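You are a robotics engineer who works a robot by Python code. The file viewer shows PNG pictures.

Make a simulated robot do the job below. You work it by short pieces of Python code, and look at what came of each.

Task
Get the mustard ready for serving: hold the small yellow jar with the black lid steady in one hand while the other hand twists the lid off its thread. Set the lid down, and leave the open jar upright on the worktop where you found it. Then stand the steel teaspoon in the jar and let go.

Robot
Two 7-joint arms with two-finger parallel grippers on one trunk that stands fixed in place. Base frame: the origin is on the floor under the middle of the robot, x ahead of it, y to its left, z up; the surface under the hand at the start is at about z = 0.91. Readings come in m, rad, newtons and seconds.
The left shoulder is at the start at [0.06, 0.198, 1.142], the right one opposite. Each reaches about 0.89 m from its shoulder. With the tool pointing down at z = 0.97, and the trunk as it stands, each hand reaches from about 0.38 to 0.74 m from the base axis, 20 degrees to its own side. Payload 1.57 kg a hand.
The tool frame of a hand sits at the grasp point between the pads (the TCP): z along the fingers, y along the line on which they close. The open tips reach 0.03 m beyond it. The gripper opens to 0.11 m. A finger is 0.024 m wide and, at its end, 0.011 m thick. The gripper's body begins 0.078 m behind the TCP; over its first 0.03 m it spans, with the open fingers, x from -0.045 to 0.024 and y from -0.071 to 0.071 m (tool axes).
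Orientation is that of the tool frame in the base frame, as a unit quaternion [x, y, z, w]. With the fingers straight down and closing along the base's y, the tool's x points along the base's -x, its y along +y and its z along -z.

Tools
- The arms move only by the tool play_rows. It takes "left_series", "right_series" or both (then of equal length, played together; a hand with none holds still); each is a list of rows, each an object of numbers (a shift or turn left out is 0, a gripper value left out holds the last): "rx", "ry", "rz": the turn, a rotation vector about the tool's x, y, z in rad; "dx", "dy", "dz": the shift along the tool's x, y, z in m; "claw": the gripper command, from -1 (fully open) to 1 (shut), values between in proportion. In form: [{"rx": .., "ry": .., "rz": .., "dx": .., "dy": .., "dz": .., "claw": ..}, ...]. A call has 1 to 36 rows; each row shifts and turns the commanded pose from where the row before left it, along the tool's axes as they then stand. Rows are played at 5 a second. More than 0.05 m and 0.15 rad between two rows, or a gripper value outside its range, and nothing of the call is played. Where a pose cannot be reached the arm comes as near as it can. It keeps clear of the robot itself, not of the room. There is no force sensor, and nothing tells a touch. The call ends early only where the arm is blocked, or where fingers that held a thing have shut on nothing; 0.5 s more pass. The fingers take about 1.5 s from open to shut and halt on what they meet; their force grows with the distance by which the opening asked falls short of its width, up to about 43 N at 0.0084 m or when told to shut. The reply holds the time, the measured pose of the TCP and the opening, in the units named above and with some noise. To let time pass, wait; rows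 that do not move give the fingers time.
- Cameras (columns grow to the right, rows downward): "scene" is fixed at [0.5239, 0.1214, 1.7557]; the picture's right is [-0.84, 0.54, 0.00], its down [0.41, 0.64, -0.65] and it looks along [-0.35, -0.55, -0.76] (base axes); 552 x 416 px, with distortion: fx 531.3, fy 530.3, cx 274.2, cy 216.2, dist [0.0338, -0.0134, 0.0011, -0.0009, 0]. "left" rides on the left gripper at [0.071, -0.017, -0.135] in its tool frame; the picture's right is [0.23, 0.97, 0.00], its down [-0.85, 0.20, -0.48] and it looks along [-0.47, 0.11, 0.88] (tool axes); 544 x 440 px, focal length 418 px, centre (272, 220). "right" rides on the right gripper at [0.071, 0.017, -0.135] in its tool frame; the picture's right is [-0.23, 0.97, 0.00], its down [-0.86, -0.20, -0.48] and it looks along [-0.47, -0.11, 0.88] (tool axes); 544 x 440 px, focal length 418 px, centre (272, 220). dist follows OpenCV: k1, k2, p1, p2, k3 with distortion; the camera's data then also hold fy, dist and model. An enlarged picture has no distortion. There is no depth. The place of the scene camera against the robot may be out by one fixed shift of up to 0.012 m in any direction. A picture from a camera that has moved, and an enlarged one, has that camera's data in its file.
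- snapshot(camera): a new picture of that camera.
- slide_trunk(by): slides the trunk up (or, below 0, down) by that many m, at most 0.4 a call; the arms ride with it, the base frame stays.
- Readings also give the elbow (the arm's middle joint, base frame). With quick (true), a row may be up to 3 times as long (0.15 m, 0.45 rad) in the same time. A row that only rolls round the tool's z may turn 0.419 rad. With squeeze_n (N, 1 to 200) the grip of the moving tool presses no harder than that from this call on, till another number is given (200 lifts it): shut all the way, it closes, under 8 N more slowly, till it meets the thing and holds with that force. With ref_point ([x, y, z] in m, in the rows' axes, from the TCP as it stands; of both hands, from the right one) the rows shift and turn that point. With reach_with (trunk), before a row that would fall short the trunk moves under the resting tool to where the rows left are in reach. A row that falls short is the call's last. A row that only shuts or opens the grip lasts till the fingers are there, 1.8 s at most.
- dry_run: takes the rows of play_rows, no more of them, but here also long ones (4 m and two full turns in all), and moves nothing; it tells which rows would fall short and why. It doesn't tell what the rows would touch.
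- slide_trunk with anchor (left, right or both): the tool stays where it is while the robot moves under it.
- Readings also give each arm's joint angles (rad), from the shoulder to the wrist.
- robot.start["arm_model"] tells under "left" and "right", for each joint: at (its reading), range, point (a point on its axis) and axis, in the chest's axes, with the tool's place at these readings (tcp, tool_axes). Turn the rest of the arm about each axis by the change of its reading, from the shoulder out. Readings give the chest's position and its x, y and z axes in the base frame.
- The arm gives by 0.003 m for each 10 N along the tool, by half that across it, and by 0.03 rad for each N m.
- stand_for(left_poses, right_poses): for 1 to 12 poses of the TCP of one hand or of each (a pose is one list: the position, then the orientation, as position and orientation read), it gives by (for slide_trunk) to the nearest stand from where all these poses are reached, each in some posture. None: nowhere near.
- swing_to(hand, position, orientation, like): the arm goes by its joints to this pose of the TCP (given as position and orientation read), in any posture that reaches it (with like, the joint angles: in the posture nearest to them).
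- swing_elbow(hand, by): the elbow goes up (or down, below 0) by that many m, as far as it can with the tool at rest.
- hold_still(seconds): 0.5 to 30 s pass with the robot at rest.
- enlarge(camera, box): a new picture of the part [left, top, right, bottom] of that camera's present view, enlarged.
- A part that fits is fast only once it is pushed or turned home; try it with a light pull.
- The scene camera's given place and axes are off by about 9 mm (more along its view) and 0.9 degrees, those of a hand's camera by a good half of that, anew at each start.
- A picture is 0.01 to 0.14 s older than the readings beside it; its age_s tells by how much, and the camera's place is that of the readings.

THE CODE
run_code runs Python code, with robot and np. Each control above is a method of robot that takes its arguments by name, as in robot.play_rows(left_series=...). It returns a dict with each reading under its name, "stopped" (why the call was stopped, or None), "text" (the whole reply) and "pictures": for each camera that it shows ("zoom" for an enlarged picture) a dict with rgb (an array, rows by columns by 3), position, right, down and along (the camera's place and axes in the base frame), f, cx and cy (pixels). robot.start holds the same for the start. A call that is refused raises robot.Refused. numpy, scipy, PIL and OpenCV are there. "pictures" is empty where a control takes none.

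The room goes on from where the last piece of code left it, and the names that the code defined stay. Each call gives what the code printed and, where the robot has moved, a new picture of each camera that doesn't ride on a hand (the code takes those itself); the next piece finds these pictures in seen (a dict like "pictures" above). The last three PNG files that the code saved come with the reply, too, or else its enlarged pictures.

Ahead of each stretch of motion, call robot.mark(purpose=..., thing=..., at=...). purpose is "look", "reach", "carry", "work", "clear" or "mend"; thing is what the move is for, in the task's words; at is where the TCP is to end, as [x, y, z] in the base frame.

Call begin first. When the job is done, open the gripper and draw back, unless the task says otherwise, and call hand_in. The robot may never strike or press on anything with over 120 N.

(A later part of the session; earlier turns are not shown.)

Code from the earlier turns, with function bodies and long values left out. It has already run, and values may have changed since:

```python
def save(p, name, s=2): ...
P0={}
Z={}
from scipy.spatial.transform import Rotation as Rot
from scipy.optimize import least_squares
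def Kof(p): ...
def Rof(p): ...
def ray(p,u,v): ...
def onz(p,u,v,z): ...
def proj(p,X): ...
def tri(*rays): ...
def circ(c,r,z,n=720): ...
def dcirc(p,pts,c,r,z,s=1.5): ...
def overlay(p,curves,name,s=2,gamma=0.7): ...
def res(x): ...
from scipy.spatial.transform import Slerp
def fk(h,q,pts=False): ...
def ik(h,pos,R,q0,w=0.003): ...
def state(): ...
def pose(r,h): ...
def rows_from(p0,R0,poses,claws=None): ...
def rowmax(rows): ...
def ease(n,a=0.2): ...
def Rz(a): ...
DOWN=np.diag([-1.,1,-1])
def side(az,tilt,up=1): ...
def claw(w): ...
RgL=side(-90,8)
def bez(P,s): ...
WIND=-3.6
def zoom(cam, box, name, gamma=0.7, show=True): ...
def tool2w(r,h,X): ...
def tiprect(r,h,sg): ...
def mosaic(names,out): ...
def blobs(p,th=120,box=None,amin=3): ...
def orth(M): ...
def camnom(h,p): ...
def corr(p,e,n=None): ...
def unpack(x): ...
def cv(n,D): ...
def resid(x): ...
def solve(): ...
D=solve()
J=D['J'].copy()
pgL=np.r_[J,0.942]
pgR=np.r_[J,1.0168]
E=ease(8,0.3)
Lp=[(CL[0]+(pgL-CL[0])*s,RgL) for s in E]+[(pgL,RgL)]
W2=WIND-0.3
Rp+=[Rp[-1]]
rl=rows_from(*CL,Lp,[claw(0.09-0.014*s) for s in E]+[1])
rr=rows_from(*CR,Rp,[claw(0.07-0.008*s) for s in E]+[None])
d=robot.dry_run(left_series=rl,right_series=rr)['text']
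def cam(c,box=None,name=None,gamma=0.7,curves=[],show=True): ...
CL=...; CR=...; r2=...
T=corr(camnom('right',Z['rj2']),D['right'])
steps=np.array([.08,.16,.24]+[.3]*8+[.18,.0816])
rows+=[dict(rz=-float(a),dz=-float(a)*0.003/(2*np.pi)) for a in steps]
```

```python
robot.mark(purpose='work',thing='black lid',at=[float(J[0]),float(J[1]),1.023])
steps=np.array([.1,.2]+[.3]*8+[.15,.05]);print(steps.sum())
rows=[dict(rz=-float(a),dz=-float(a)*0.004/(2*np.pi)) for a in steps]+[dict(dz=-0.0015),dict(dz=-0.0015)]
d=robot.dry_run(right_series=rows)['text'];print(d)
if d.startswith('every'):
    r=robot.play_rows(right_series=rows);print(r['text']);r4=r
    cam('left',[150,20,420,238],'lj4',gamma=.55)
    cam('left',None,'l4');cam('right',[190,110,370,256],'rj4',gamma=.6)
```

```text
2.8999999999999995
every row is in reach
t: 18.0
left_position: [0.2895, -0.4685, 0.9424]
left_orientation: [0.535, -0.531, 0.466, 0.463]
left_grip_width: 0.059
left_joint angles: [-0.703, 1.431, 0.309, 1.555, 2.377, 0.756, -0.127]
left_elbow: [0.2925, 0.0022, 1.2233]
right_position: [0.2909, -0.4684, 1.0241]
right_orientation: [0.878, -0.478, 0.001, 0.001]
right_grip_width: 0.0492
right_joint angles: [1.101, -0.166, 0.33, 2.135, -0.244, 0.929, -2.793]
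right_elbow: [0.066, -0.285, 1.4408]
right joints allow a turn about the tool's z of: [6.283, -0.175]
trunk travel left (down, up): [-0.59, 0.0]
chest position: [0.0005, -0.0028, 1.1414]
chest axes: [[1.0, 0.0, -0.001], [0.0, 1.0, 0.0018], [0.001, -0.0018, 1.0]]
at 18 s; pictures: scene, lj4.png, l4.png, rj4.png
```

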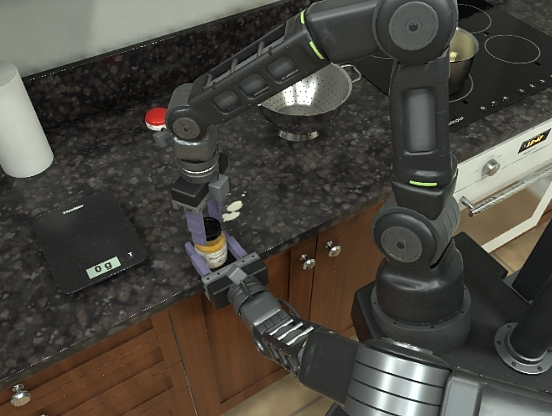

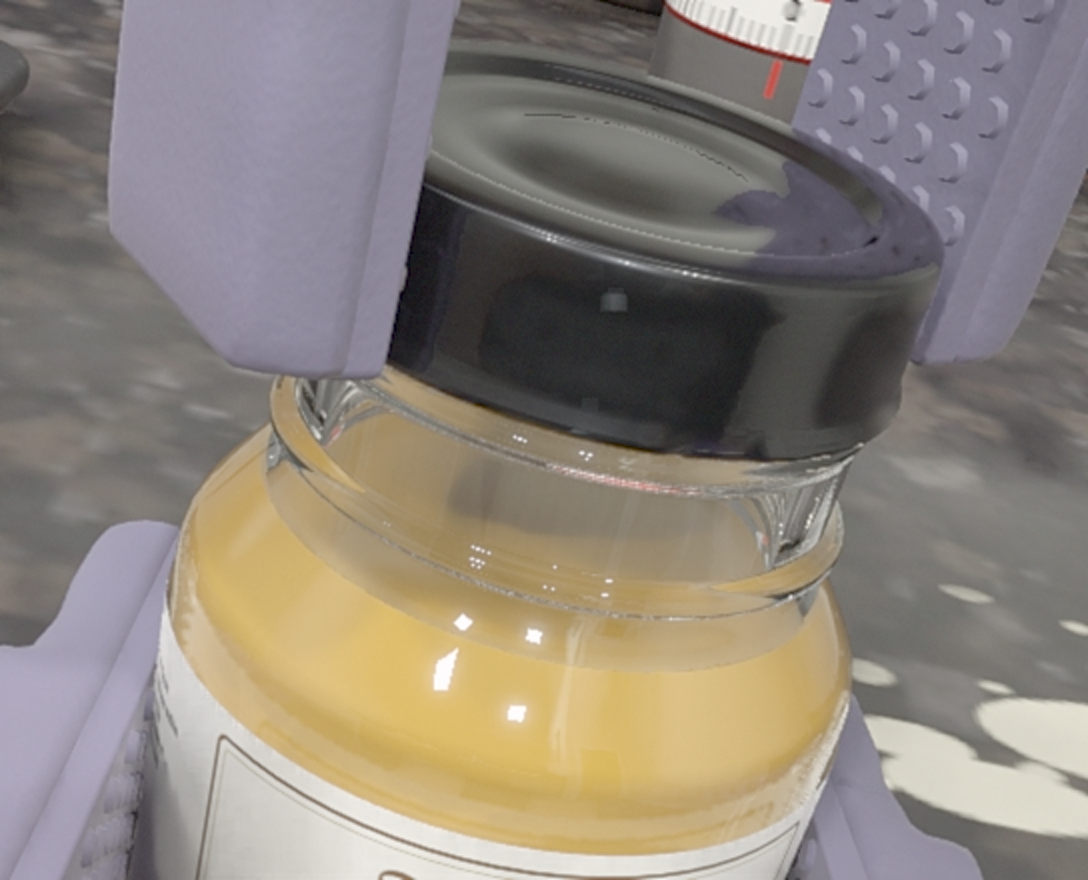

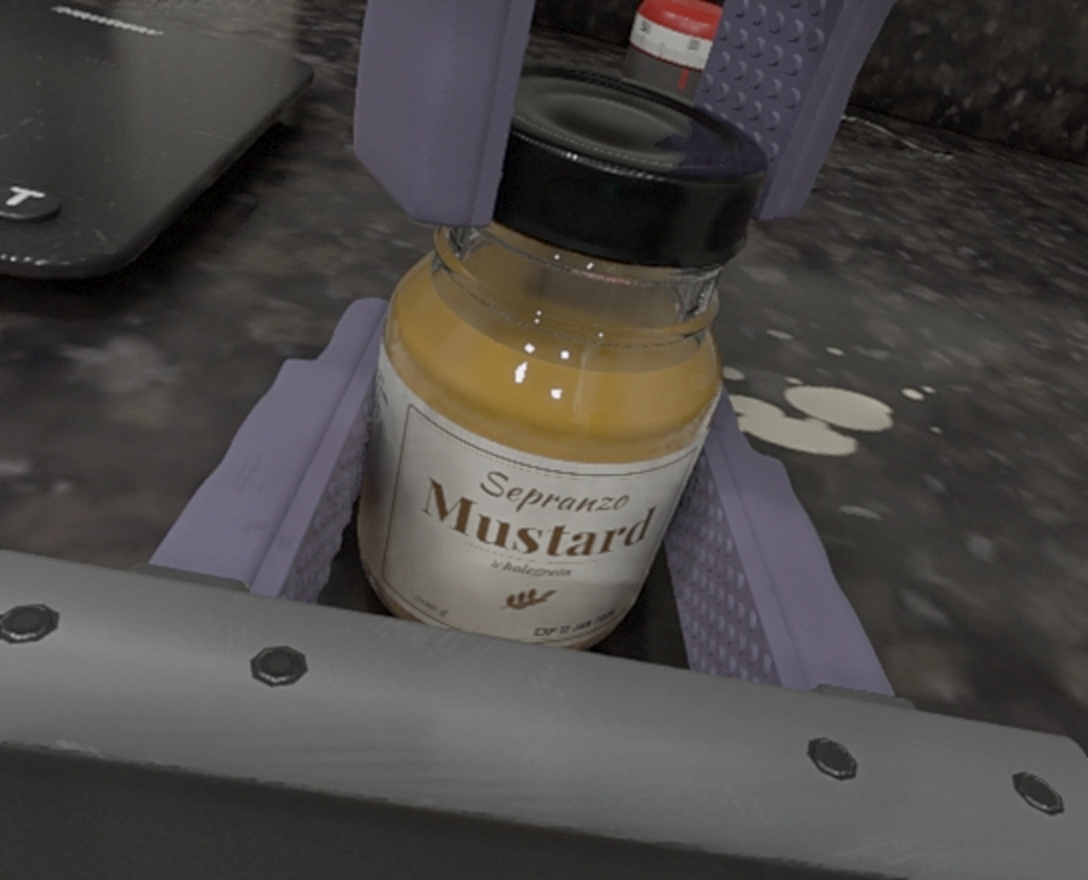

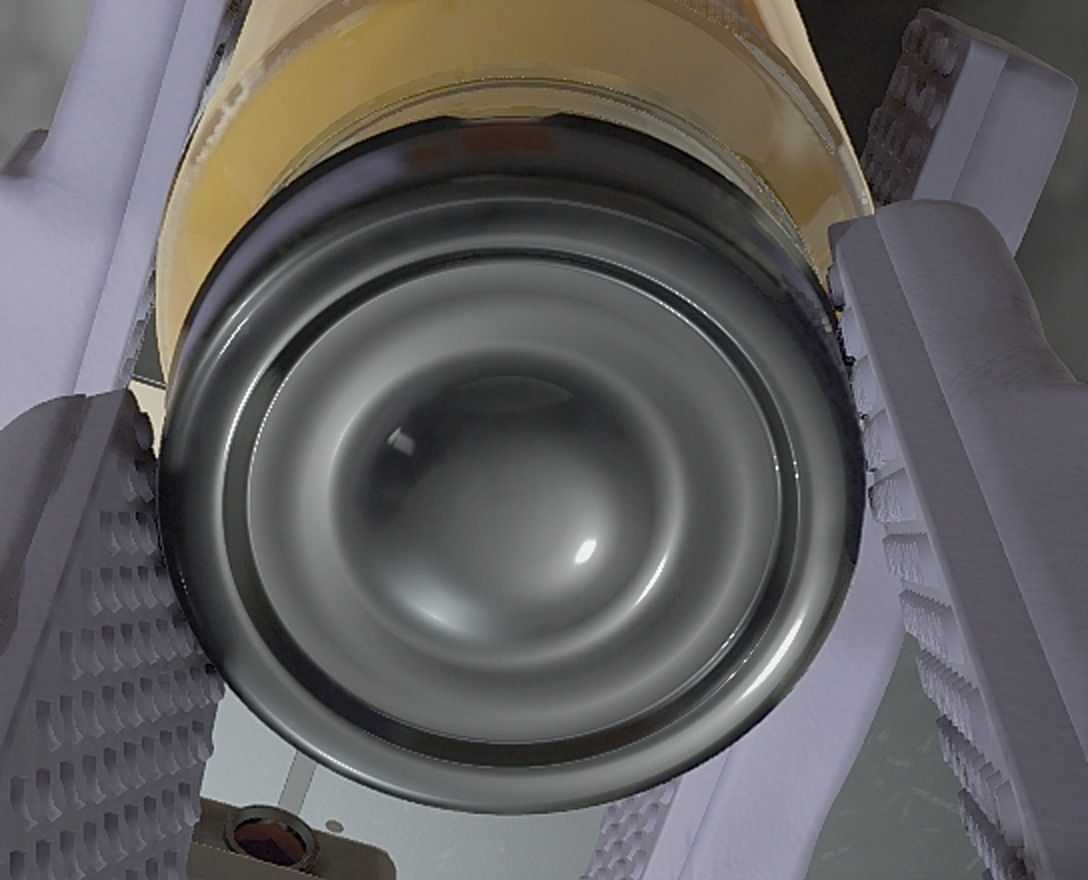

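```python
S0=corr(P0['scene'],D['scene'])
rim=[(496,172),(510,140),(550,116),(610,108),(660,119),(695,146),(706,180),(690,207),(650,226),(600,232),(545,221),(508,198)]
foot=[(556,266),(570,277),(597,281),(625,276),(639,264)]
s=least_squares(lambda x:np.r_[dcirc(S0,rim,x[:2],x[2],x[3],2),dcirc(S0,foot,x[:2],x[4],.911,2)],[-.065,-.7,.11,1.02,.045],diff_step=1e-3,x_scale=.01)
COL=s.x;print('colander',COL,np.abs(s.fun).max())
print('handle',[onz(S0,u/2,v/2,COL[3]) for u,v in [(474,183),(489,211),(497,178),(520,211)]])
print('handle tri',tri(ray(S0,474/2,183/2),ray(cv('l1',D),1037/2,3/2)))
Csp=cv('sp',D);C1=cv('lsp1',D)
e=D['fsend'];m=onz(Csp,520/1.5,257/1.5,.922);print(e,m)
ax=(m-e)[:2];ax/=np.linalg.norm(ax);print('axis',ax)
def onplane(p,u,v,P,n):
    o,d=ray(p,u,v);return o+d*((P-o)@n)/(d@n)
nrm=np.array([-ax[1],ax[0],0])
for u,v in [(938,600),(880,596),(820,582),(760,560),(700,533),(640,504),(580,476),(520,448),(470,429),(440,425),(410,425),(275,488),(113,368)]:
    X=onplane(C1,u/2,v/2,e,nrm);print((u,v),X,'s=%.4f h=%.4f'%((X-e)[:2]@ax,X[2]-.9104))
def gpose(tip,yaw,th,phi=0,flip=False):
    R=Rz(np.radians(yaw))@Rot.from_rotvec([-np.radians(th),0,0]).as_matrix()@Rot.from_rotvec([0,-np.radians(phi),0]).as_matrix()@DOWN
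    if flip: R=R@Rz(np.pi)
    return np.array(tip)-0.03*R[:,2],R
def pl(p,R): return [float(v) for v in np.r_[p,Rot.from_matrix(R).as_quat()]]
for th in [12,15,17,18,19,20,22,25]:
    p,R=gpose([.055,-.935,.915],4,th)
    print(th,R[:,2],ik('right',p,R,np.array([0.3,1.2,0,.6,0,.9,-1.5])),robot.stand_for(right_poses=[pl(p,R)])['text'])
```

```text
colander [-0.0774 -0.7158  0.1198  1.0349  0.0564] 1.6150707200557035
handle [array([ 0.0616, -0.7643,  1.0349]), array([ 0.0726, -0.7112,  1.0349]), array([ 0.0349, -0.759 ,  1.0349]), array([ 0.0438, -0.6936,  1.0349])]
handle tri (array([ 0.0481, -0.7704,  1.0266]), [np.float64(0.00925248959928306), np.float64(0.009252489599283287)])
[ 0.0039 -0.9386  0.9137] [ 0.07  -0.926  0.922]
axis [0.9825 0.1864]
(938, 600) [ 0.0035 -0.9386  0.9135] s=-0.0005 h=0.0031
(880, 596) [ 0.0126 -0.9369  0.9125] s=0.0088 h=0.0021
(820, 582) [ 0.0227 -0.935   0.9127] s=0.0191 h=0.0023
(760, 560) [ 0.0332 -0.933   0.914 ] s=0.0298 h=0.0036
(700, 533) [ 0.044 -0.931  0.916] s=0.0408 h=0.0056
(640, 504) [ 0.0547 -0.9289  0.9182] s=0.0517 h=0.0078
(580, 476) [ 0.0653 -0.9269  0.9202] s=0.0625 h=0.0098
(520, 448) [ 0.0757 -0.9249  0.9222] s=0.0731 h=0.0118
(470, 429) [ 0.084  -0.9234  0.9233] s=0.0816 h=0.0129
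(440, 425) [ 0.0886 -0.9225  0.923 ] s=0.0862 h=0.0126
(410, 425) [ 0.0929 -0.9217  0.9222] s=0.0906 h=0.0118
(275, 488) [ 0.1087 -0.9187  0.9106] s=0.1067 h=0.0002
(113, 368) [ 0.1379 -0.9131  0.9216] s=0.1364 h=0.0112
12 [ 0.0145 -0.2074 -0.9781] (array([ 1.5761,  1.047 , -0.0759,  0.2252,  0.0972,  1.2563, -1.666 ]), np.float64(0.026677917848896907)) by: None
15 [ 0.0181 -0.2582 -0.9659] (array([ 1.5792,  1.0494, -0.0667,  0.2261,  0.0944,  1.2237, -1.6684]), np.float64(0.015769322144189173)) by: None
17 [ 0.0204 -0.2917 -0.9563] (array([ 1.5811,  1.0506, -0.0613,  0.2278,  0.0934,  1.2009, -1.6705]), np.float64(0.00853045947298974)) by: None
18 [ 0.0216 -0.3083 -0.9511] (array([ 1.582 ,  1.0504, -0.059 ,  0.2305,  0.0935,  1.1884, -1.6717]), np.float64(0.00492381518036312)) by: None
19 [ 0.0227 -0.3248 -0.9455] (array([ 1.5818,  1.0433, -0.061 ,  0.2466,  0.0978,  1.1695, -1.6741]), np.float64(0.0013538787523167512)) by: None
20 [ 0.0239 -0.3412 -0.9397] (array([ 1.5651,  0.958 , -0.1113,  0.4158,  0.1494,  1.0733, -1.6942]), np.float64(8.777746964427345e-05)) by: None
22 [ 0.0261 -0.3737 -0.9272] (array([ 1.5379,  0.8648, -0.162 ,  0.6078,  0.2054,  0.9453, -1.728 ]), np.float64(4.489232731512635e-05)) by: None
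25 [ 0.0295 -0.4216 -0.9063] (array([ 1.5116,  0.7839, -0.1939,  0.7831,  0.2532,  0.8053, -1.7699]), np.float64(6.935640262399173e-05)) by: None
at 18 s; pictures: scene
```

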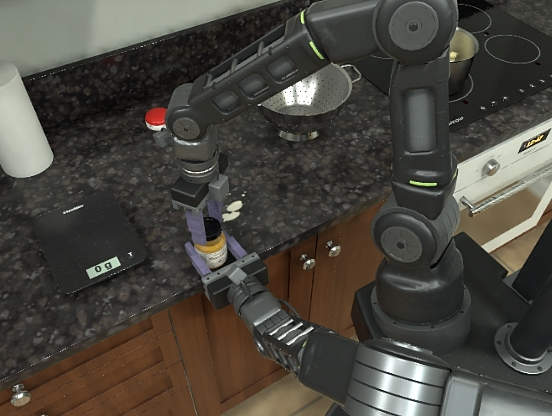

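```python
pR,RR=pose(r4,'right')
for flip in [False,True]:
  for th in [20,22,24,26,28,30,35,40]:
    p,R=gpose([.055,-.932,.915],8,th,flip=flip)
    y0=np.arctan2(RR[1,0],RR[0,0])
    mid1=(np.array([.3,-.6,1.1]),Rz(-1.3)@RR); mid2=(np.array([.2,-.7,1.1]),Rz(-3.9 if flip else -2)@RR); mid3=(np.array([.15,-.8,1.05]),R)
    print(flip,th,robot.stand_for(right_poses=[pl(p,R)])['text'],'|',robot.dry_run(right_series=rows_from(pR,RR,[mid1,mid2,mid3,(p,R)]))['text'])
```

```text
False 20 by: None | every row is in reach
False 22 by: None | every row is in reach
False 24 by: None | every row is in reach
False 26 by: None | every row is in reach
False 28 by: 0.0 | every row is in reach
False 30 by: 0.0 | every row is in reach
False 35 by: 0.0 | every row is in reach
False 40 by: 0.0 | every row is in reach
True 20 by: None | every row is in reach
True 22 by: None | every row is in reach
True 24 by: None | every row is in reach
True 26 by: None | every row is in reach
True 28 by: 0.0 | every row is in reach
True 30 by: 0.0 | every row is in reach
True 35 by: 0.0 | every row is in reach
True 40 by: 0.0 | every row is in reach
at 18 s; pictures: scene
```

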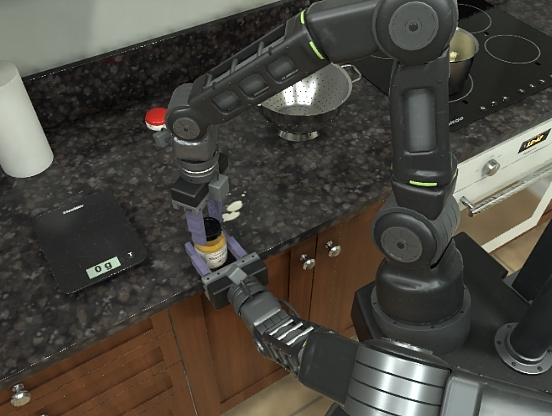

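```python
def path_ik(h,q,poses):
    out=[];e=0
    for p,R in poses: q,er=ik(h,p,R,q);e=max(e,er);out.append(q)
    return np.array(out),e
def Ry(a): return Rot.from_rotvec([0,a,0]).as_matrix()
def Rx(a): return Rot.from_rotvec([a,0,0]).as_matrix()
for flip in [False,True]:
  for az in [-45,-20,0]:
    al=12
    p,R=gpose([.055,-.932,.915],8,21,flip=flip)
    q0,_=ik('right',p,R,np.array([1.5,.9,-.1,.5,.1,1,1.4 if flip else -1.7]))
    # hand pitched toward the handle end (phi<0) and yawed
    yaw1=(az+180) if flip else (az-180)
    poses=[]
    for s in np.linspace(0,1,13)[1:]:
        tip=bez([[.055,-.932,.915],[.15,-.92,1.1],[.33,-.7,1.15],[J[0],J[1],1.10]],s)
        poses.append(gpose(tip,8+(yaw1-8)*s,21*(1-s),-(90-al)*s**(2 if flip else 1),flip))
    Q,e=path_ik('right',q0,poses)
    mid1=(np.array([.3,-.6,1.1]),Rz(-1.3)@RR); mid2=(np.array([.2,-.7,1.1]),Rz(-3.9 if flip else -2)@RR); mid3=(np.array([.15,-.8,1.05]),R)
    last=(poses[-1][0]-[0,0,.09],poses[-1][1])
    print(flip,az,poses[-1][1][:,2],poses[-1][1][:,0],Q[-1],round(e,4),fk('right',Q[-1],True)[2][3])
    print('   ',robot.dry_run(right_series=rows_from(pR,RR,[mid1,mid2,mid3,(p,R)]+poses+[last]))['text'])
```

```text
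False -45 [ 0.6917 -0.6917 -0.2079] [ 0.147  -0.147   0.9781] [ 2.2514 -0.8082  0.5981  2.5656  1.8816  1.2135  1.1344] 0.1951 [ 0.2035 -0.1433  1.4105]
    right hand would fall short: row 5, 6, 7, 8, 9, 10, 11, 12, 13, 14, 15, 16, 17 (row 5: the arm is stretched; short by 0.005 m and 0.035 rad; the last pose is in reach with the trunk moved by -0.35 m; with reach_with the robot looks for a place from which the rows are in reach)
False -20 [ 0.9192 -0.3345 -0.2079] [ 0.1954 -0.0711  0.9781] [ 1.8627 -0.2552  0.1256  2.5656  1.5764  1.4137  0.5211] 0.206 [ 0.0773 -0.2662  1.4431]
    right hand would fall short: row 6, 7, 8, 9, 10, 11, 12, 13, 14, 15, 16, 17 (row 6: the arm is stretched; short by 0.051 m and 0.367 rad; the last pose is in reach with the trunk moved by -0.3 m; with reach_with the robot looks for a place from which the rows are in reach)
False 0 [ 0.9781  0.     -0.2079] [0.2079 0.     0.9781] [ 1.2664 -0.1966 -0.4281  2.4979  1.3358  1.4137  0.4818] 0.2083 [ 0.0379 -0.2834  1.4383]
    right hand would fall short: row 6, 7, 8, 9, 10, 11, 12, 13, 14, 15, 16, 17 (row 6: the arm is stretched; short by 0.05 m and 0.332 rad; another posture of the arm reaches the last pose; with reach_with the robot looks for a place from which the rows are in reach)
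True -45 [ 0.6917 -0.6917 -0.2079] [-0.147   0.147  -0.9781] [ 1.6505 -0.6318  0.2217  2.5656 -1.3629 -0.8219  1.015 ] 0.1381 [ 0.0807 -0.1477  1.4462]
    right hand would fall short: row 15, 16, 17 (row 15: joint 4 at its end (1 is at the shoulder); short by 0.052 m and 0.244 rad; the last pose is in reach with the trunk moved by -0.35 m; with reach_with the robot looks for a place from which the rows are in reach)
True -20 [ 0.9192 -0.3345 -0.2079] [-0.1954  0.0711 -0.9781] [-0.0008 -1.4661 -1.143   2.5656 -0.4392  0.3561 -1.0298] 0.0562 [-0.2442 -0.2457  1.1739]
    right hand would fall short: row 15, 16, 17 (row 15: joint 4 at its end (1 is at the shoulder); short by 0.037 m and 0.192 rad; the last pose is in reach with the trunk moved by -0.3 m; with reach_with the robot looks for a place from which the rows are in reach)
True 0 [ 0.9781 -0.     -0.2079] [-0.2079 -0.     -0.9781] [ 0.0735 -1.1501 -1.2258  2.4967  0.3784  0.6026 -1.8916] 0.0019 [-0.2173 -0.2581  1.2649]
    every row is in reach
at 18 s; pictures: scene
```

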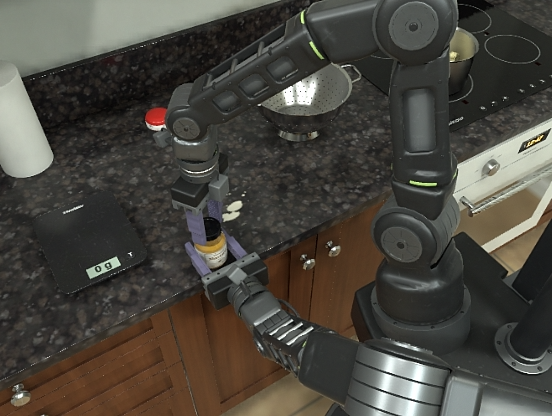

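```python
pR,RR=pose(r4,'right'); yawR=W2+3.1416+2.9
print(np.degrees(Rot.from_matrix(RR@(Rz(yawR)@DOWN).T).as_rotvec()))
CR=(np.array([0.2902,-0.4686,1.0235]),Rz(yawR)@DOWN)
LID=np.array([0.312,-0.625,0.9409])
def smooth(t): t=np.clip(t,0,1); return t*t*(3-2*t)
def bylen(P,E):
    ts=np.linspace(0,1,400);X=np.array([bez(P,t) for t in ts]);L=np.r_[0,np.cumsum(np.linalg.norm(np.diff(X,axis=0),axis=1))]
    return [bez(P,np.interp(e*L[-1],L,ts)) for e in E]
p0=CR[0];up=np.array([0,0,1.])
pts=[p0+up*.005,p0+up*.013]
a=p0+up*.013
n=23;v=np.minimum(1,(n-np.arange(n)-.5)/5);E=np.cumsum(v)/v.sum()
pts+=bylen([a,a+up*.04,np.r_[LID[:2],1.08],LID+up*.06,LID],E)
yw=np.r_[0,0,ease(21,.12),1,1]*-2.7+yawR
Rp=[(p,Rz(y)@DOWN) for p,y in zip(pts,yw)]
rr=rows_from(*CR,Rp);print(rowmax(rr));print(np.array(pts)[::3])
d=robot.dry_run(right_series=rr)['text'];print(d)
if d.startswith('every'):
    robot.mark(purpose='carry',thing='black lid',at=[float(v) for v in LID])
    r=robot.play_rows(right_series=rr);print(r['text']);r5=r;CR=Rp[-1];yawR=yw[-1]
    cam('left',None,'l5');cam('right',None,'r5')
    u,v=proj(S0,LID-up*.025)[0];cam('scene',[u-45,v-40,u+45,v+28],'s5')
```

```text
[-0.1556 -0.0456  0.1659]
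(np.float64(0.012006481616005973), np.float64(0.1453846153846158))
[[ 0.2902 -0.4686  1.0285]
 [ 0.2922 -0.4831  1.0539]
 [ 0.2971 -0.5179  1.061 ]
 [ 0.302  -0.5532  1.0568]
 [ 0.3065 -0.5856  1.0422]
 [ 0.3099 -0.6102  1.0164]
 [ 0.3116 -0.6224  0.9828]
 [ 0.312  -0.6249  0.9517]
 [ 0.312  -0.625   0.9409]]
every row is in reach
t: 23.3
left_position: [0.2893, -0.4684, 0.9424]
left_orientation: [0.534, -0.532, 0.465, 0.464]
left_grip_width: 0.059
left_joint angles: [-0.703, 1.429, 0.309, 1.559, 2.377, 0.756, -0.129]
left_elbow: [0.2901, 0.0042, 1.2203]
right_position: [0.3115, -0.6265, 0.9412]
right_orientation: [0.273, 0.962, 0.001, 0.003]
right_grip_width: 0.0492
right_joint angles: [1.119, 0.33, 0.152, 1.632, -0.302, 0.902, -0.274]
right_elbow: [0.1252, -0.4055, 1.3628]
right joints allow a turn about the tool's z of: [3.491, -2.967]
trunk travel left (down, up): [-0.59, 0.0]
chest position: [0.0021, -0.0027, 1.1414]
chest axes: [[1.0, 0.0, -0.0011], [0.0, 1.0, 0.0022], [0.0011, -0.0022, 1.0]]
at 23 s; pictures: scene, l5.png, r5.png, s5.png
```

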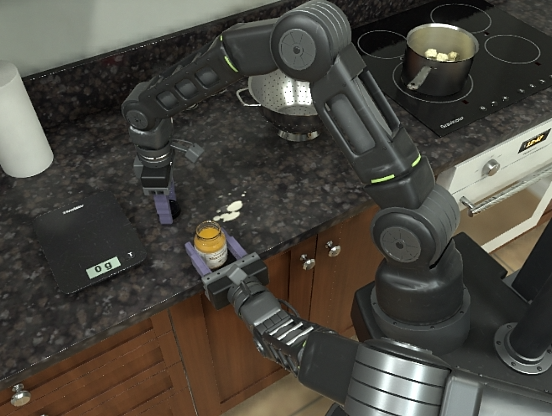

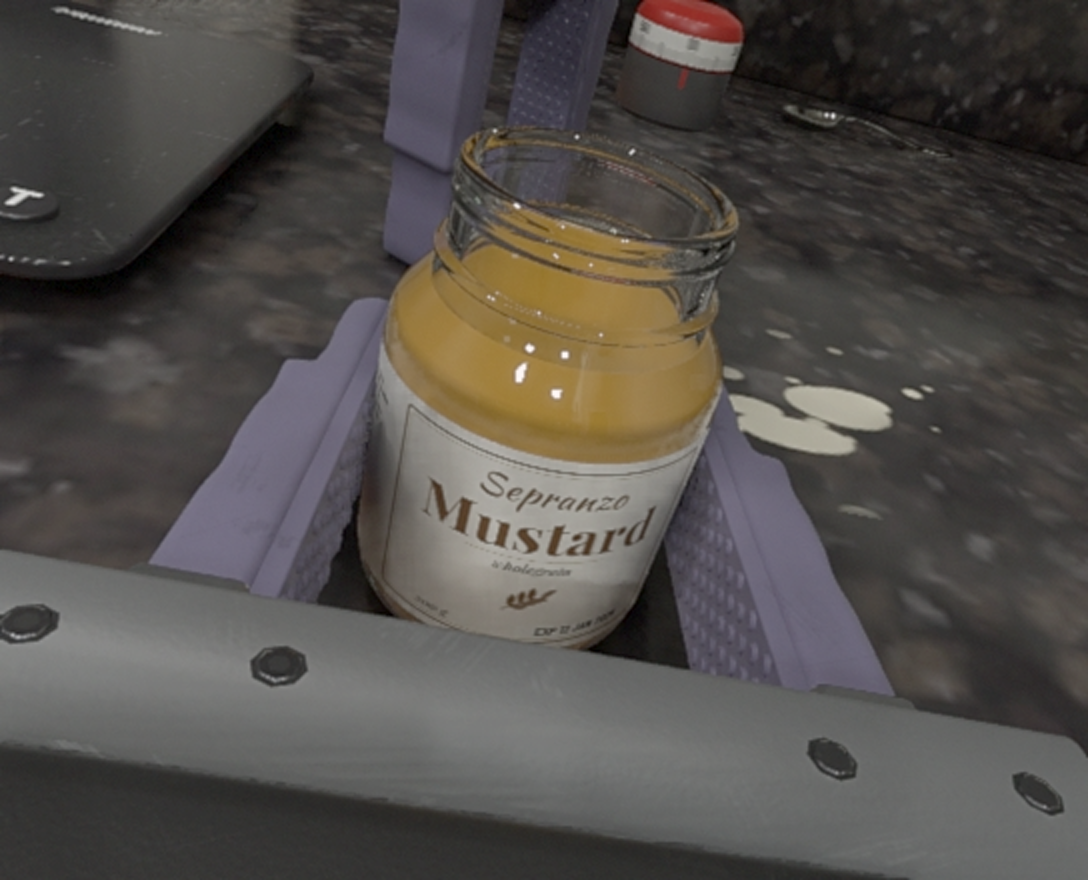

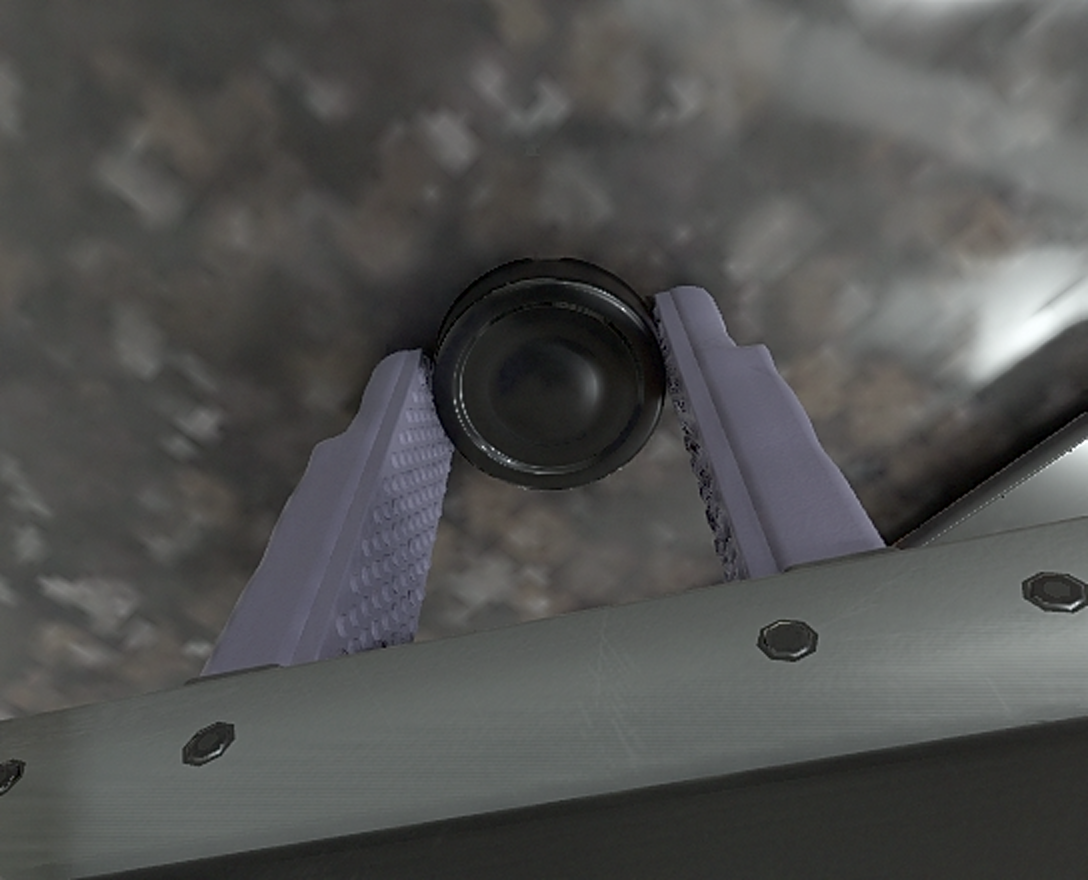

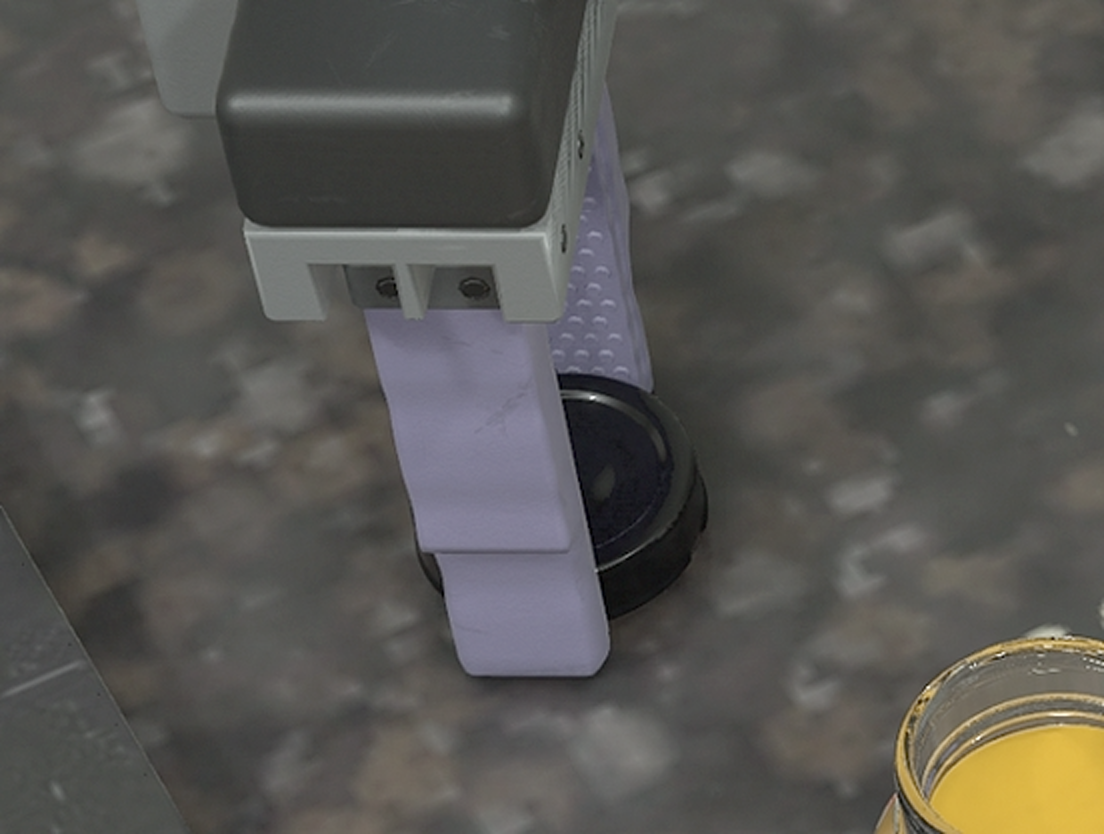

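```python
cam('left',[380,30,490,110],'lsp5',show=False);cam('left',[180,40,400,218],'lj5',show=False);cam('left',[170,90,250,155],'lf5',show=False)
def handpts(w=0.03,spoon=False):
    P=[]
    for z in np.linspace(-.078,.03,6):
        for x in(-.012,.012):
            for y in(-1,1): P.append([x,y*(w/2+(.011 if z>0 else .018)),z,0])
    for z in(-.078,-.1,-.125):
        for x in(-.03,0,.03):
            for y in np.linspace(-.071,.071,7): P.append([x,y,z,0])
    P+=[[-.04,0,-.105,.025],[-.04,0,-.135,.025],[.077,.018,-.147,.026],[.05,.01,-.15,.015]]
    P+=[[0,0,z,.045] for z in(-.14,-.17,-.2)]+[[0,0,-.243,.065]]
    if spoon: P+=[[x,0,.025,.007] for x in(-.05,-.025,.03)]+[[.06,0,.025,.017],[.078,0,.025,.014]]
    return np.array(P)
def dcyl(X,c,r,top): return np.hypot(np.maximum(np.linalg.norm(X[:,:2]-c,axis=1)-r,0),np.maximum(X[:,2]-top,0))
def clear(poses,Q,**k):
    H=handpts(**k);out=[]
    for (p,R),q in zip(poses,Q):
        X=p+H[:,:3]@R.T;rad=H[:,3];P=fk('right',q,True)[2]
        arm=np.vstack([np.linspace(P[5],P[3],8),np.linspace(P[3],P[1],6)]);X=np.vstack([X,arm]);rad=np.r_[rad,[.06]*8,[.07]*6]
        out.append([(np.minimum(dcyl(X,[-.077,-.716],.125,1.04),dcyl(X,[.033,-.735],.05,1.04))-rad).min(),(dcyl(X,[.229,-.87],.032,.985)-rad).min(),(X[:,1]+1.045-rad).min(),(dcyl(X,J,.03,.998)-rad).min(),(X[:,2]-rad-.9104).min()])
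    return np.array(out)
SE=np.array([0.0039,-0.9386]);SYAW=9;sax=np.array([np.cos(np.radians(SYAW)),np.sin(np.radians(SYAW))])
tipG=np.r_[SE+0.049*sax,0.916]
pG,RG=gpose(tipG,SYAW,21,flip=True); pH=pG-0.04*RG[:,2]
CR=(np.array([0.3117,-0.626,0.9411]),CR[1])
a=CR[0]+up*0.025
n=26;v=np.minimum(1,(n-np.arange(n)-.5)/6);E=np.cumsum(v)/v.sum()
pts=bylen([a,a+up*.1,[.23,-.80,1.09],[.13,-.90,1.09],pH-.07*RG[:,2]+[0,-.01,0],pH],E)
yaw1=np.radians(SYAW)-np.pi
ys=np.r_[ease(n-3,.12),1,1,1];ts=smooth((np.arange(n)+1-3)/(n-8))
tax=np.r_[sax,0]
Rp=[(p,Rot.from_rotvec(-tax*np.radians(21)*t).as_matrix()@Rz(yawR+(yaw1-yawR)*y)@DOWN) for p,y,t in zip(pts,ys,ts)]
print(np.abs(Rp[-1][1]-RG).max())
Q,e=path_ik('right',np.array(r5['right_joint angles']),Rp);print(e,Q[:,3])
cl=clear(Rp,Q);print(cl.min(0),cl[:,0])
Rp=[(CR[0]+up*z,CR[1]) for z in(.008,.025)]+Rp
rr=rows_from(*CR,Rp,[None]*4+[claw(w) for w in np.linspace(.066,.03,n-2)]);print(rowmax(rr))
backL=np.array([0.2894,-0.345,1.0]);RbL=side(-90,2)
sl=Slerp([0,1],Rot.from_matrix([RgL,RbL]));EL=ease(11,.25)
Lp=[(p,sl(float(smooth(s))).as_matrix()) for p,s in zip(bylen([CL[0],CL[0]-.09*RgL[:,2],backL],EL),EL)]
Lp+=[Lp[-1]]*(len(Rp)-len(Lp));rl=rows_from(*CL,Lp);print(rowmax(rl))
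d=robot.dry_run(right_series=rr,left_series=rl)['text'];print(d)
```

```text
1.1102230246251565e-16
7.920466891735923e-06 [1.5732 1.5284 1.4707 1.409  1.3499 1.2943 1.2428 1.1953 1.1517 1.1116
 1.0746 1.0401 1.0075 0.976  0.945  0.9142 0.8836 0.8537 0.8256 0.8005
 0.7797 0.7647 0.7553 0.7473 0.7413 0.739 ]
[0.0039 0.0607 0.0963 0.0905 0.0336] [0.174  0.1696 0.1631 0.1564 0.15   0.1442 0.1387 0.1335 0.1258 0.1165
 0.108  0.1002 0.0933 0.0873 0.0822 0.0782 0.0752 0.0663 0.0564 0.0457
 0.0301 0.016  0.0051 0.0039 0.0047 0.0051]
(np.float64(0.020851559900085505), np.float64(0.12354227832904298))
(np.float64(0.016939951711014686), np.float64(0.018895166909787094))
every row is in reach
at 23 s; pictures: scene, 112_zoom.png, 113_zoom.png, 114_zoom.png
```

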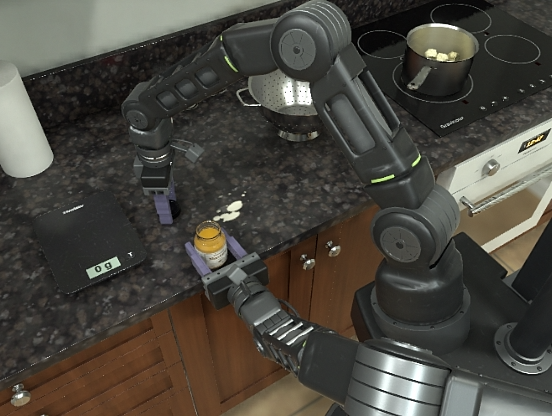

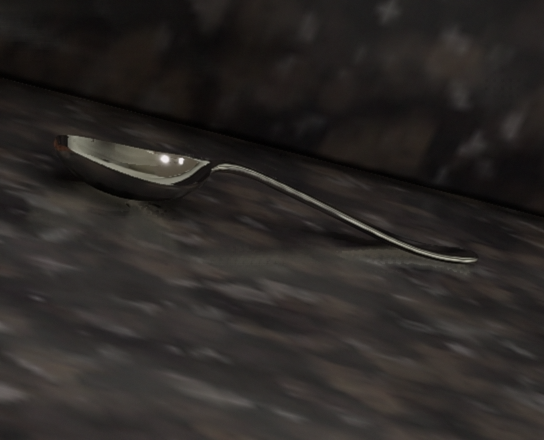

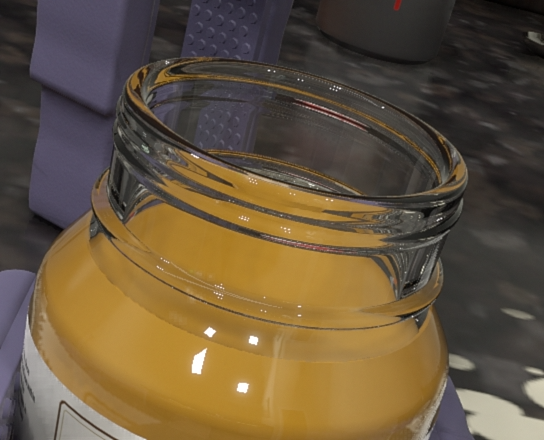

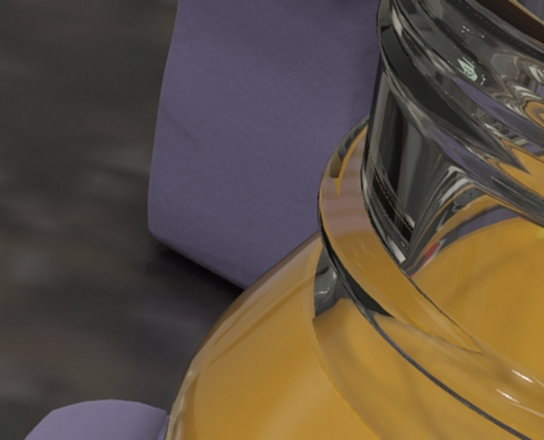

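```python
def box(r,h,x0,x1,y,z0,z1):
    c=[[x0,-y,z0],[x1,-y,z0],[x1,y,z0],[x0,y,z0],[x0,-y,z0],[x0,-y,z1],[x1,-y,z1],[x1,-y,z0],[x1,-y,z1],[x1,y,z1],[x1,y,z0],[x1,y,z1],[x0,y,z1],[x0,y,z0],[x0,y,z1],[x0,-y,z1]]
    return tool2w(r,h,c)
cam('scene',[225,55,350,150],'scol',curves=[circ(COL,COL[2],COL[3]),circ(COL,COL[4],.911)])
cam('scene',[175,225,305,325],'sbody',curves=[box(r5,'left',-.024,.024,.06,-.078,-.125)])
cam('scene',[100,125,235,228],'sbody2',curves=[box(r5,'right',-.024,.024,.06,-.078,-.125),box(r5,'right',-.045,-.024,.02,-.09,-.14),tiprect(r5,'right',1)]);
```

```text
at 23 s; pictures: scol.png, sbody.png, sbody2.png
```

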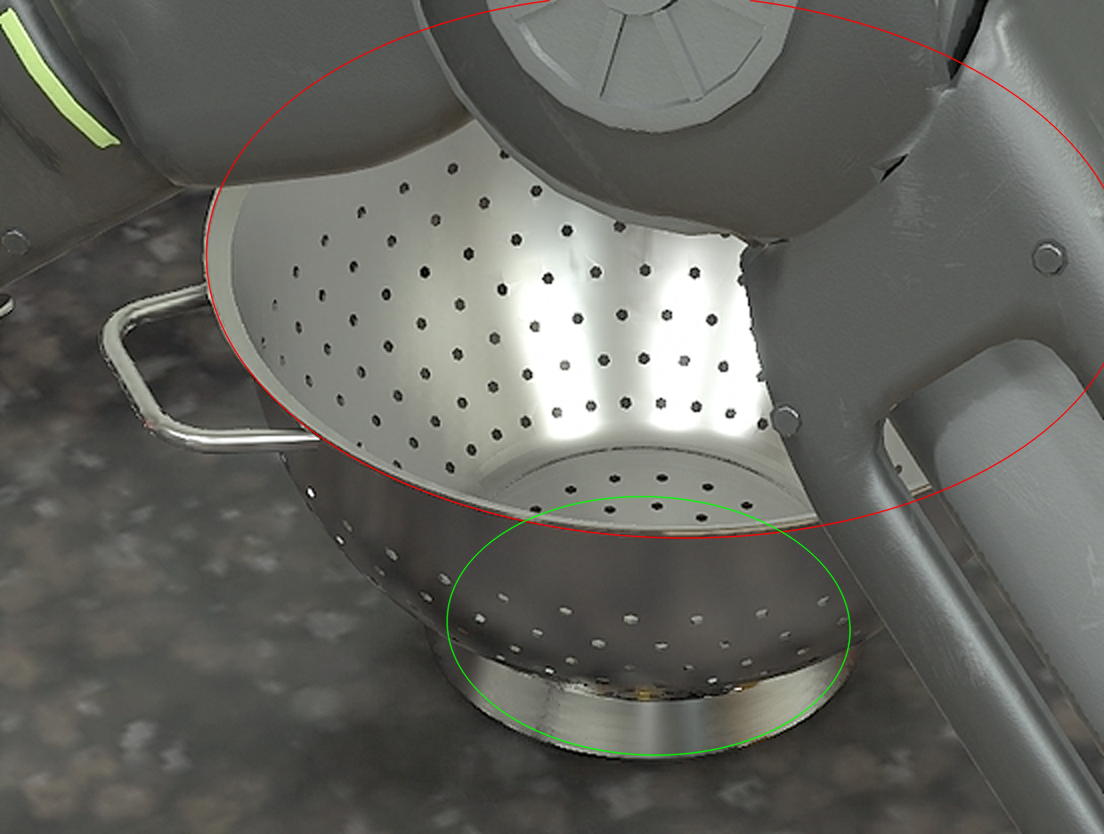

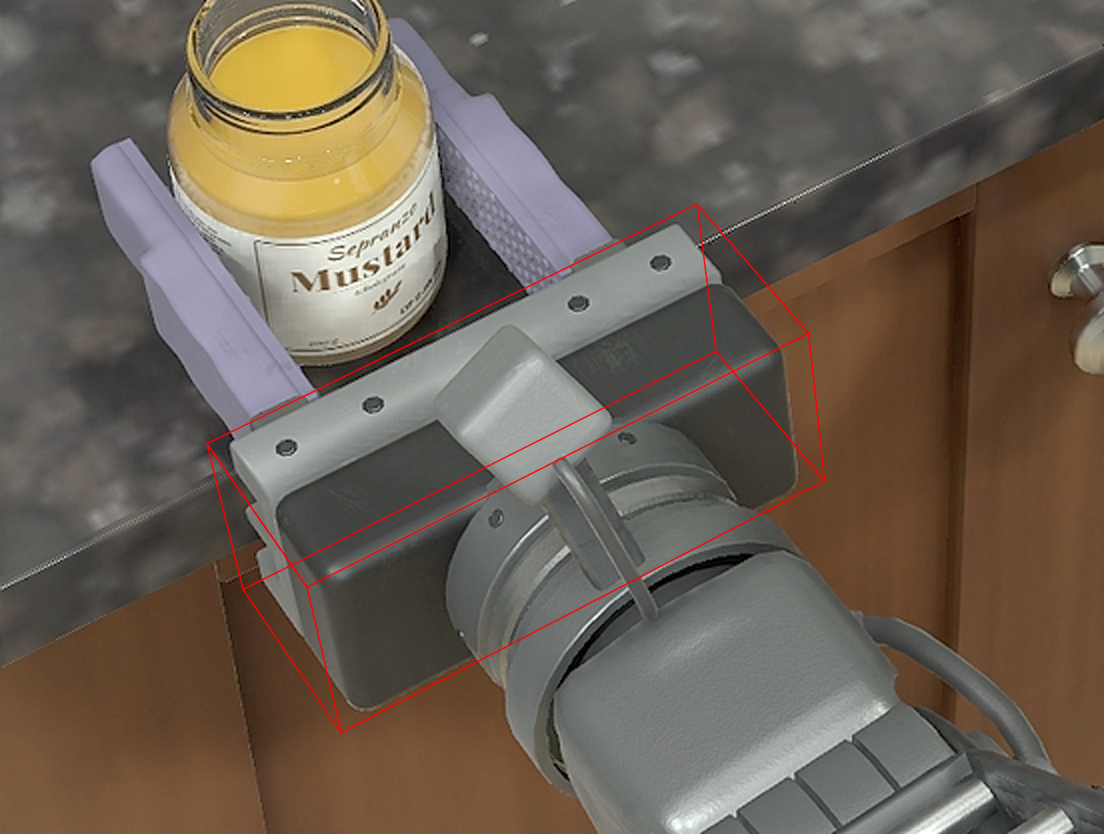

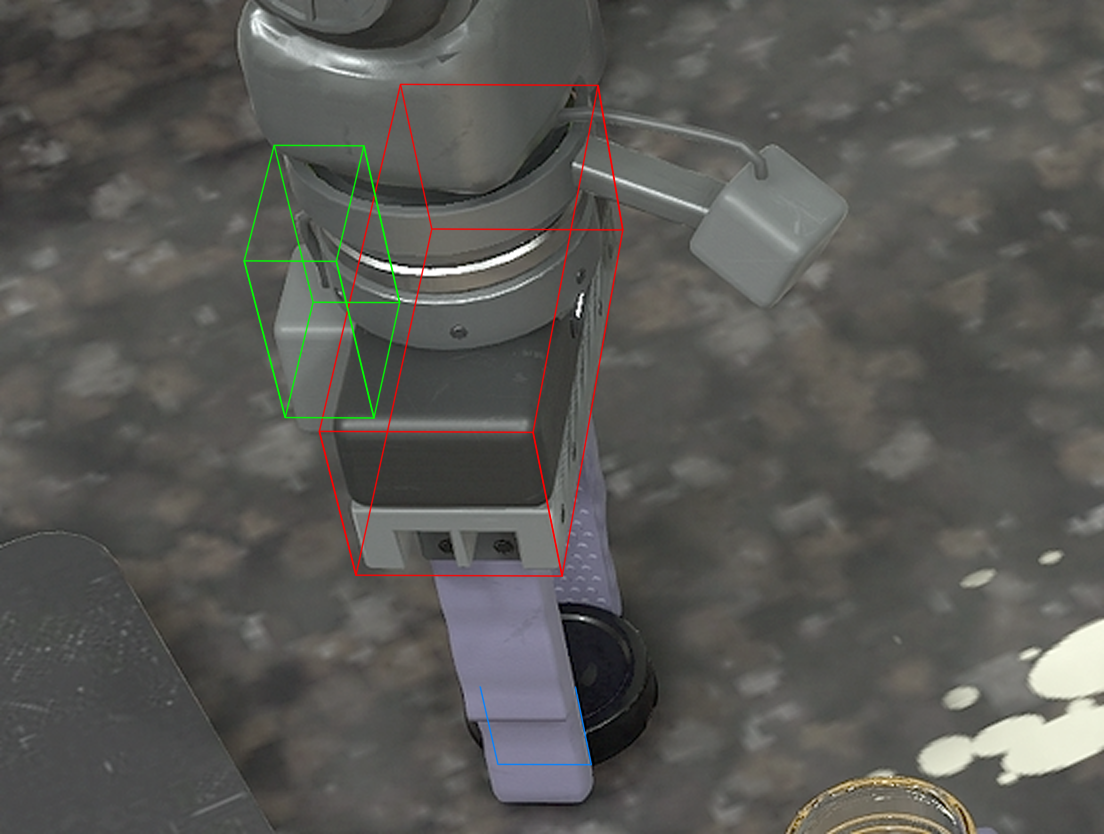

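```python
def handpts(w=0.03,spoon=False):
    P=[]
    for z in np.linspace(-.078,.03,6):
        for x in(-.012,.012):
            for y in(-1,1): P.append([x,y*(w/2+(.011 if z>0 else .018)),z,0])
    for z in(-.078,-.1,-.125):
        for x in(-.024,0,.024):
            for y in np.linspace(-.058,.058,7): P.append([x,y,z,0])
    P+=[[-.045,y,z,0] for y in(-.02,.02) for z in(-.08,-.125)]+[[.077,.018,-.147,.024],[.05,.01,-.16,.015]]
    P+=[[0,0,z,.042] for z in(-.14,-.17,-.2)]+[[0,0,-.243,.06]]
    if spoon: P+=[[x,0,.025,.007] for x in(-.05,-.025,.03)]+[[.06,0,.025,.017],[.078,0,.025,.014]]
    return np.array(P)
print(clear(Rp,Q).min(0), clear([(pG,RG)],[ik('right',pG,RG,Q[-1])[0]]))
robot.mark(purpose='clear',thing='black lid and open jar',at=[float(v) for v in CR[0]])
r=robot.play_rows(right_series=[dict(claw=claw(.066))],left_series=[dict(claw=claw(.085))]);print(r['text'])
if r['right_grip_width']>.06 and r['left_grip_width']>.075:
    robot.mark(purpose='reach',thing='steel teaspoon',at=[float(v) for v in pH])
    r=robot.play_rows(right_series=rr,left_series=rl);print(r['text']);r6=r;CR=Rp[-1];CL=Lp[-1];print(CR[0])
    cam('left',None,'l6');cam('right',None,'r6')
```

```text
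[0.0174 0.0607 0.1038 0.0765 0.0087] [[ 0.0164  0.1037  0.0882  0.2145 -0.0037]]
t: 24.3
left_position: [0.2894, -0.4689, 0.9424]
left_orientation: [0.535, -0.532, 0.465, 0.464]
left_grip_width: 0.085
left_joint angles: [-0.705, 1.429, 0.311, 1.557, 2.377, 0.754, -0.127]
left_elbow: [0.2905, 0.0051, 1.2225]
right_position: [0.3126, -0.6248, 0.9401]
right_orientation: [0.274, 0.962, 0.001, 0.002]
right_grip_width: 0.066
right_joint angles: [1.117, 0.33, 0.152, 1.63, -0.302, 0.906, -0.272]
right_elbow: [0.1234, -0.4048, 1.365]
left joints allow a turn about the tool's z of: [2.967, -4.538]
right joints allow a turn about the tool's z of: [3.491, -2.967]
trunk travel left (down, up): [-0.59, 0.0]
chest position: [0.0021, -0.0028, 1.1414]
chest axes: [[1.0, 0.0, -0.0011], [0.0, 1.0, 0.0023], [0.0011, -0.0023, 1.0]]
t: 30.4
left_position: [0.2892, -0.3428, 0.9995]
left_orientation: [-0.508, 0.509, -0.493, -0.49]
left_grip_width: 0.085
left_joint angles: [-0.506, 1.134, 0.269, 2.046, 2.285, 1.014, -0.194]
left_elbow: [0.3112, 0.0877, 1.2885]
right_position: [0.0484, -0.9049, 0.9821]
right_orientation: [0.98, 0.079, 0.013, 0.183]
right_grip_width: 0.03
right_joint angles: [1.539, 0.709, -0.176, 0.782, 0.26, 0.951, 1.264]
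right_elbow: [0.0611, -0.4848, 1.2597]
left joints allow a turn about the tool's z of: [3.142, -4.712]
right joints allow a turn about the tool's z of: [1.745, -4.538]
trunk travel left (down, up): [-0.59, 0.0]
chest position: [-0.0, -0.004, 1.1417]
chest axes: [[1.0, 0.0, -0.0006], [0.0, 1.0, 0.0024], [0.0006, -0.0024, 1.0]]
[ 0.0484 -0.9062  0.9814]
at 30 s; pictures: scene, l6.png, r6.png
```

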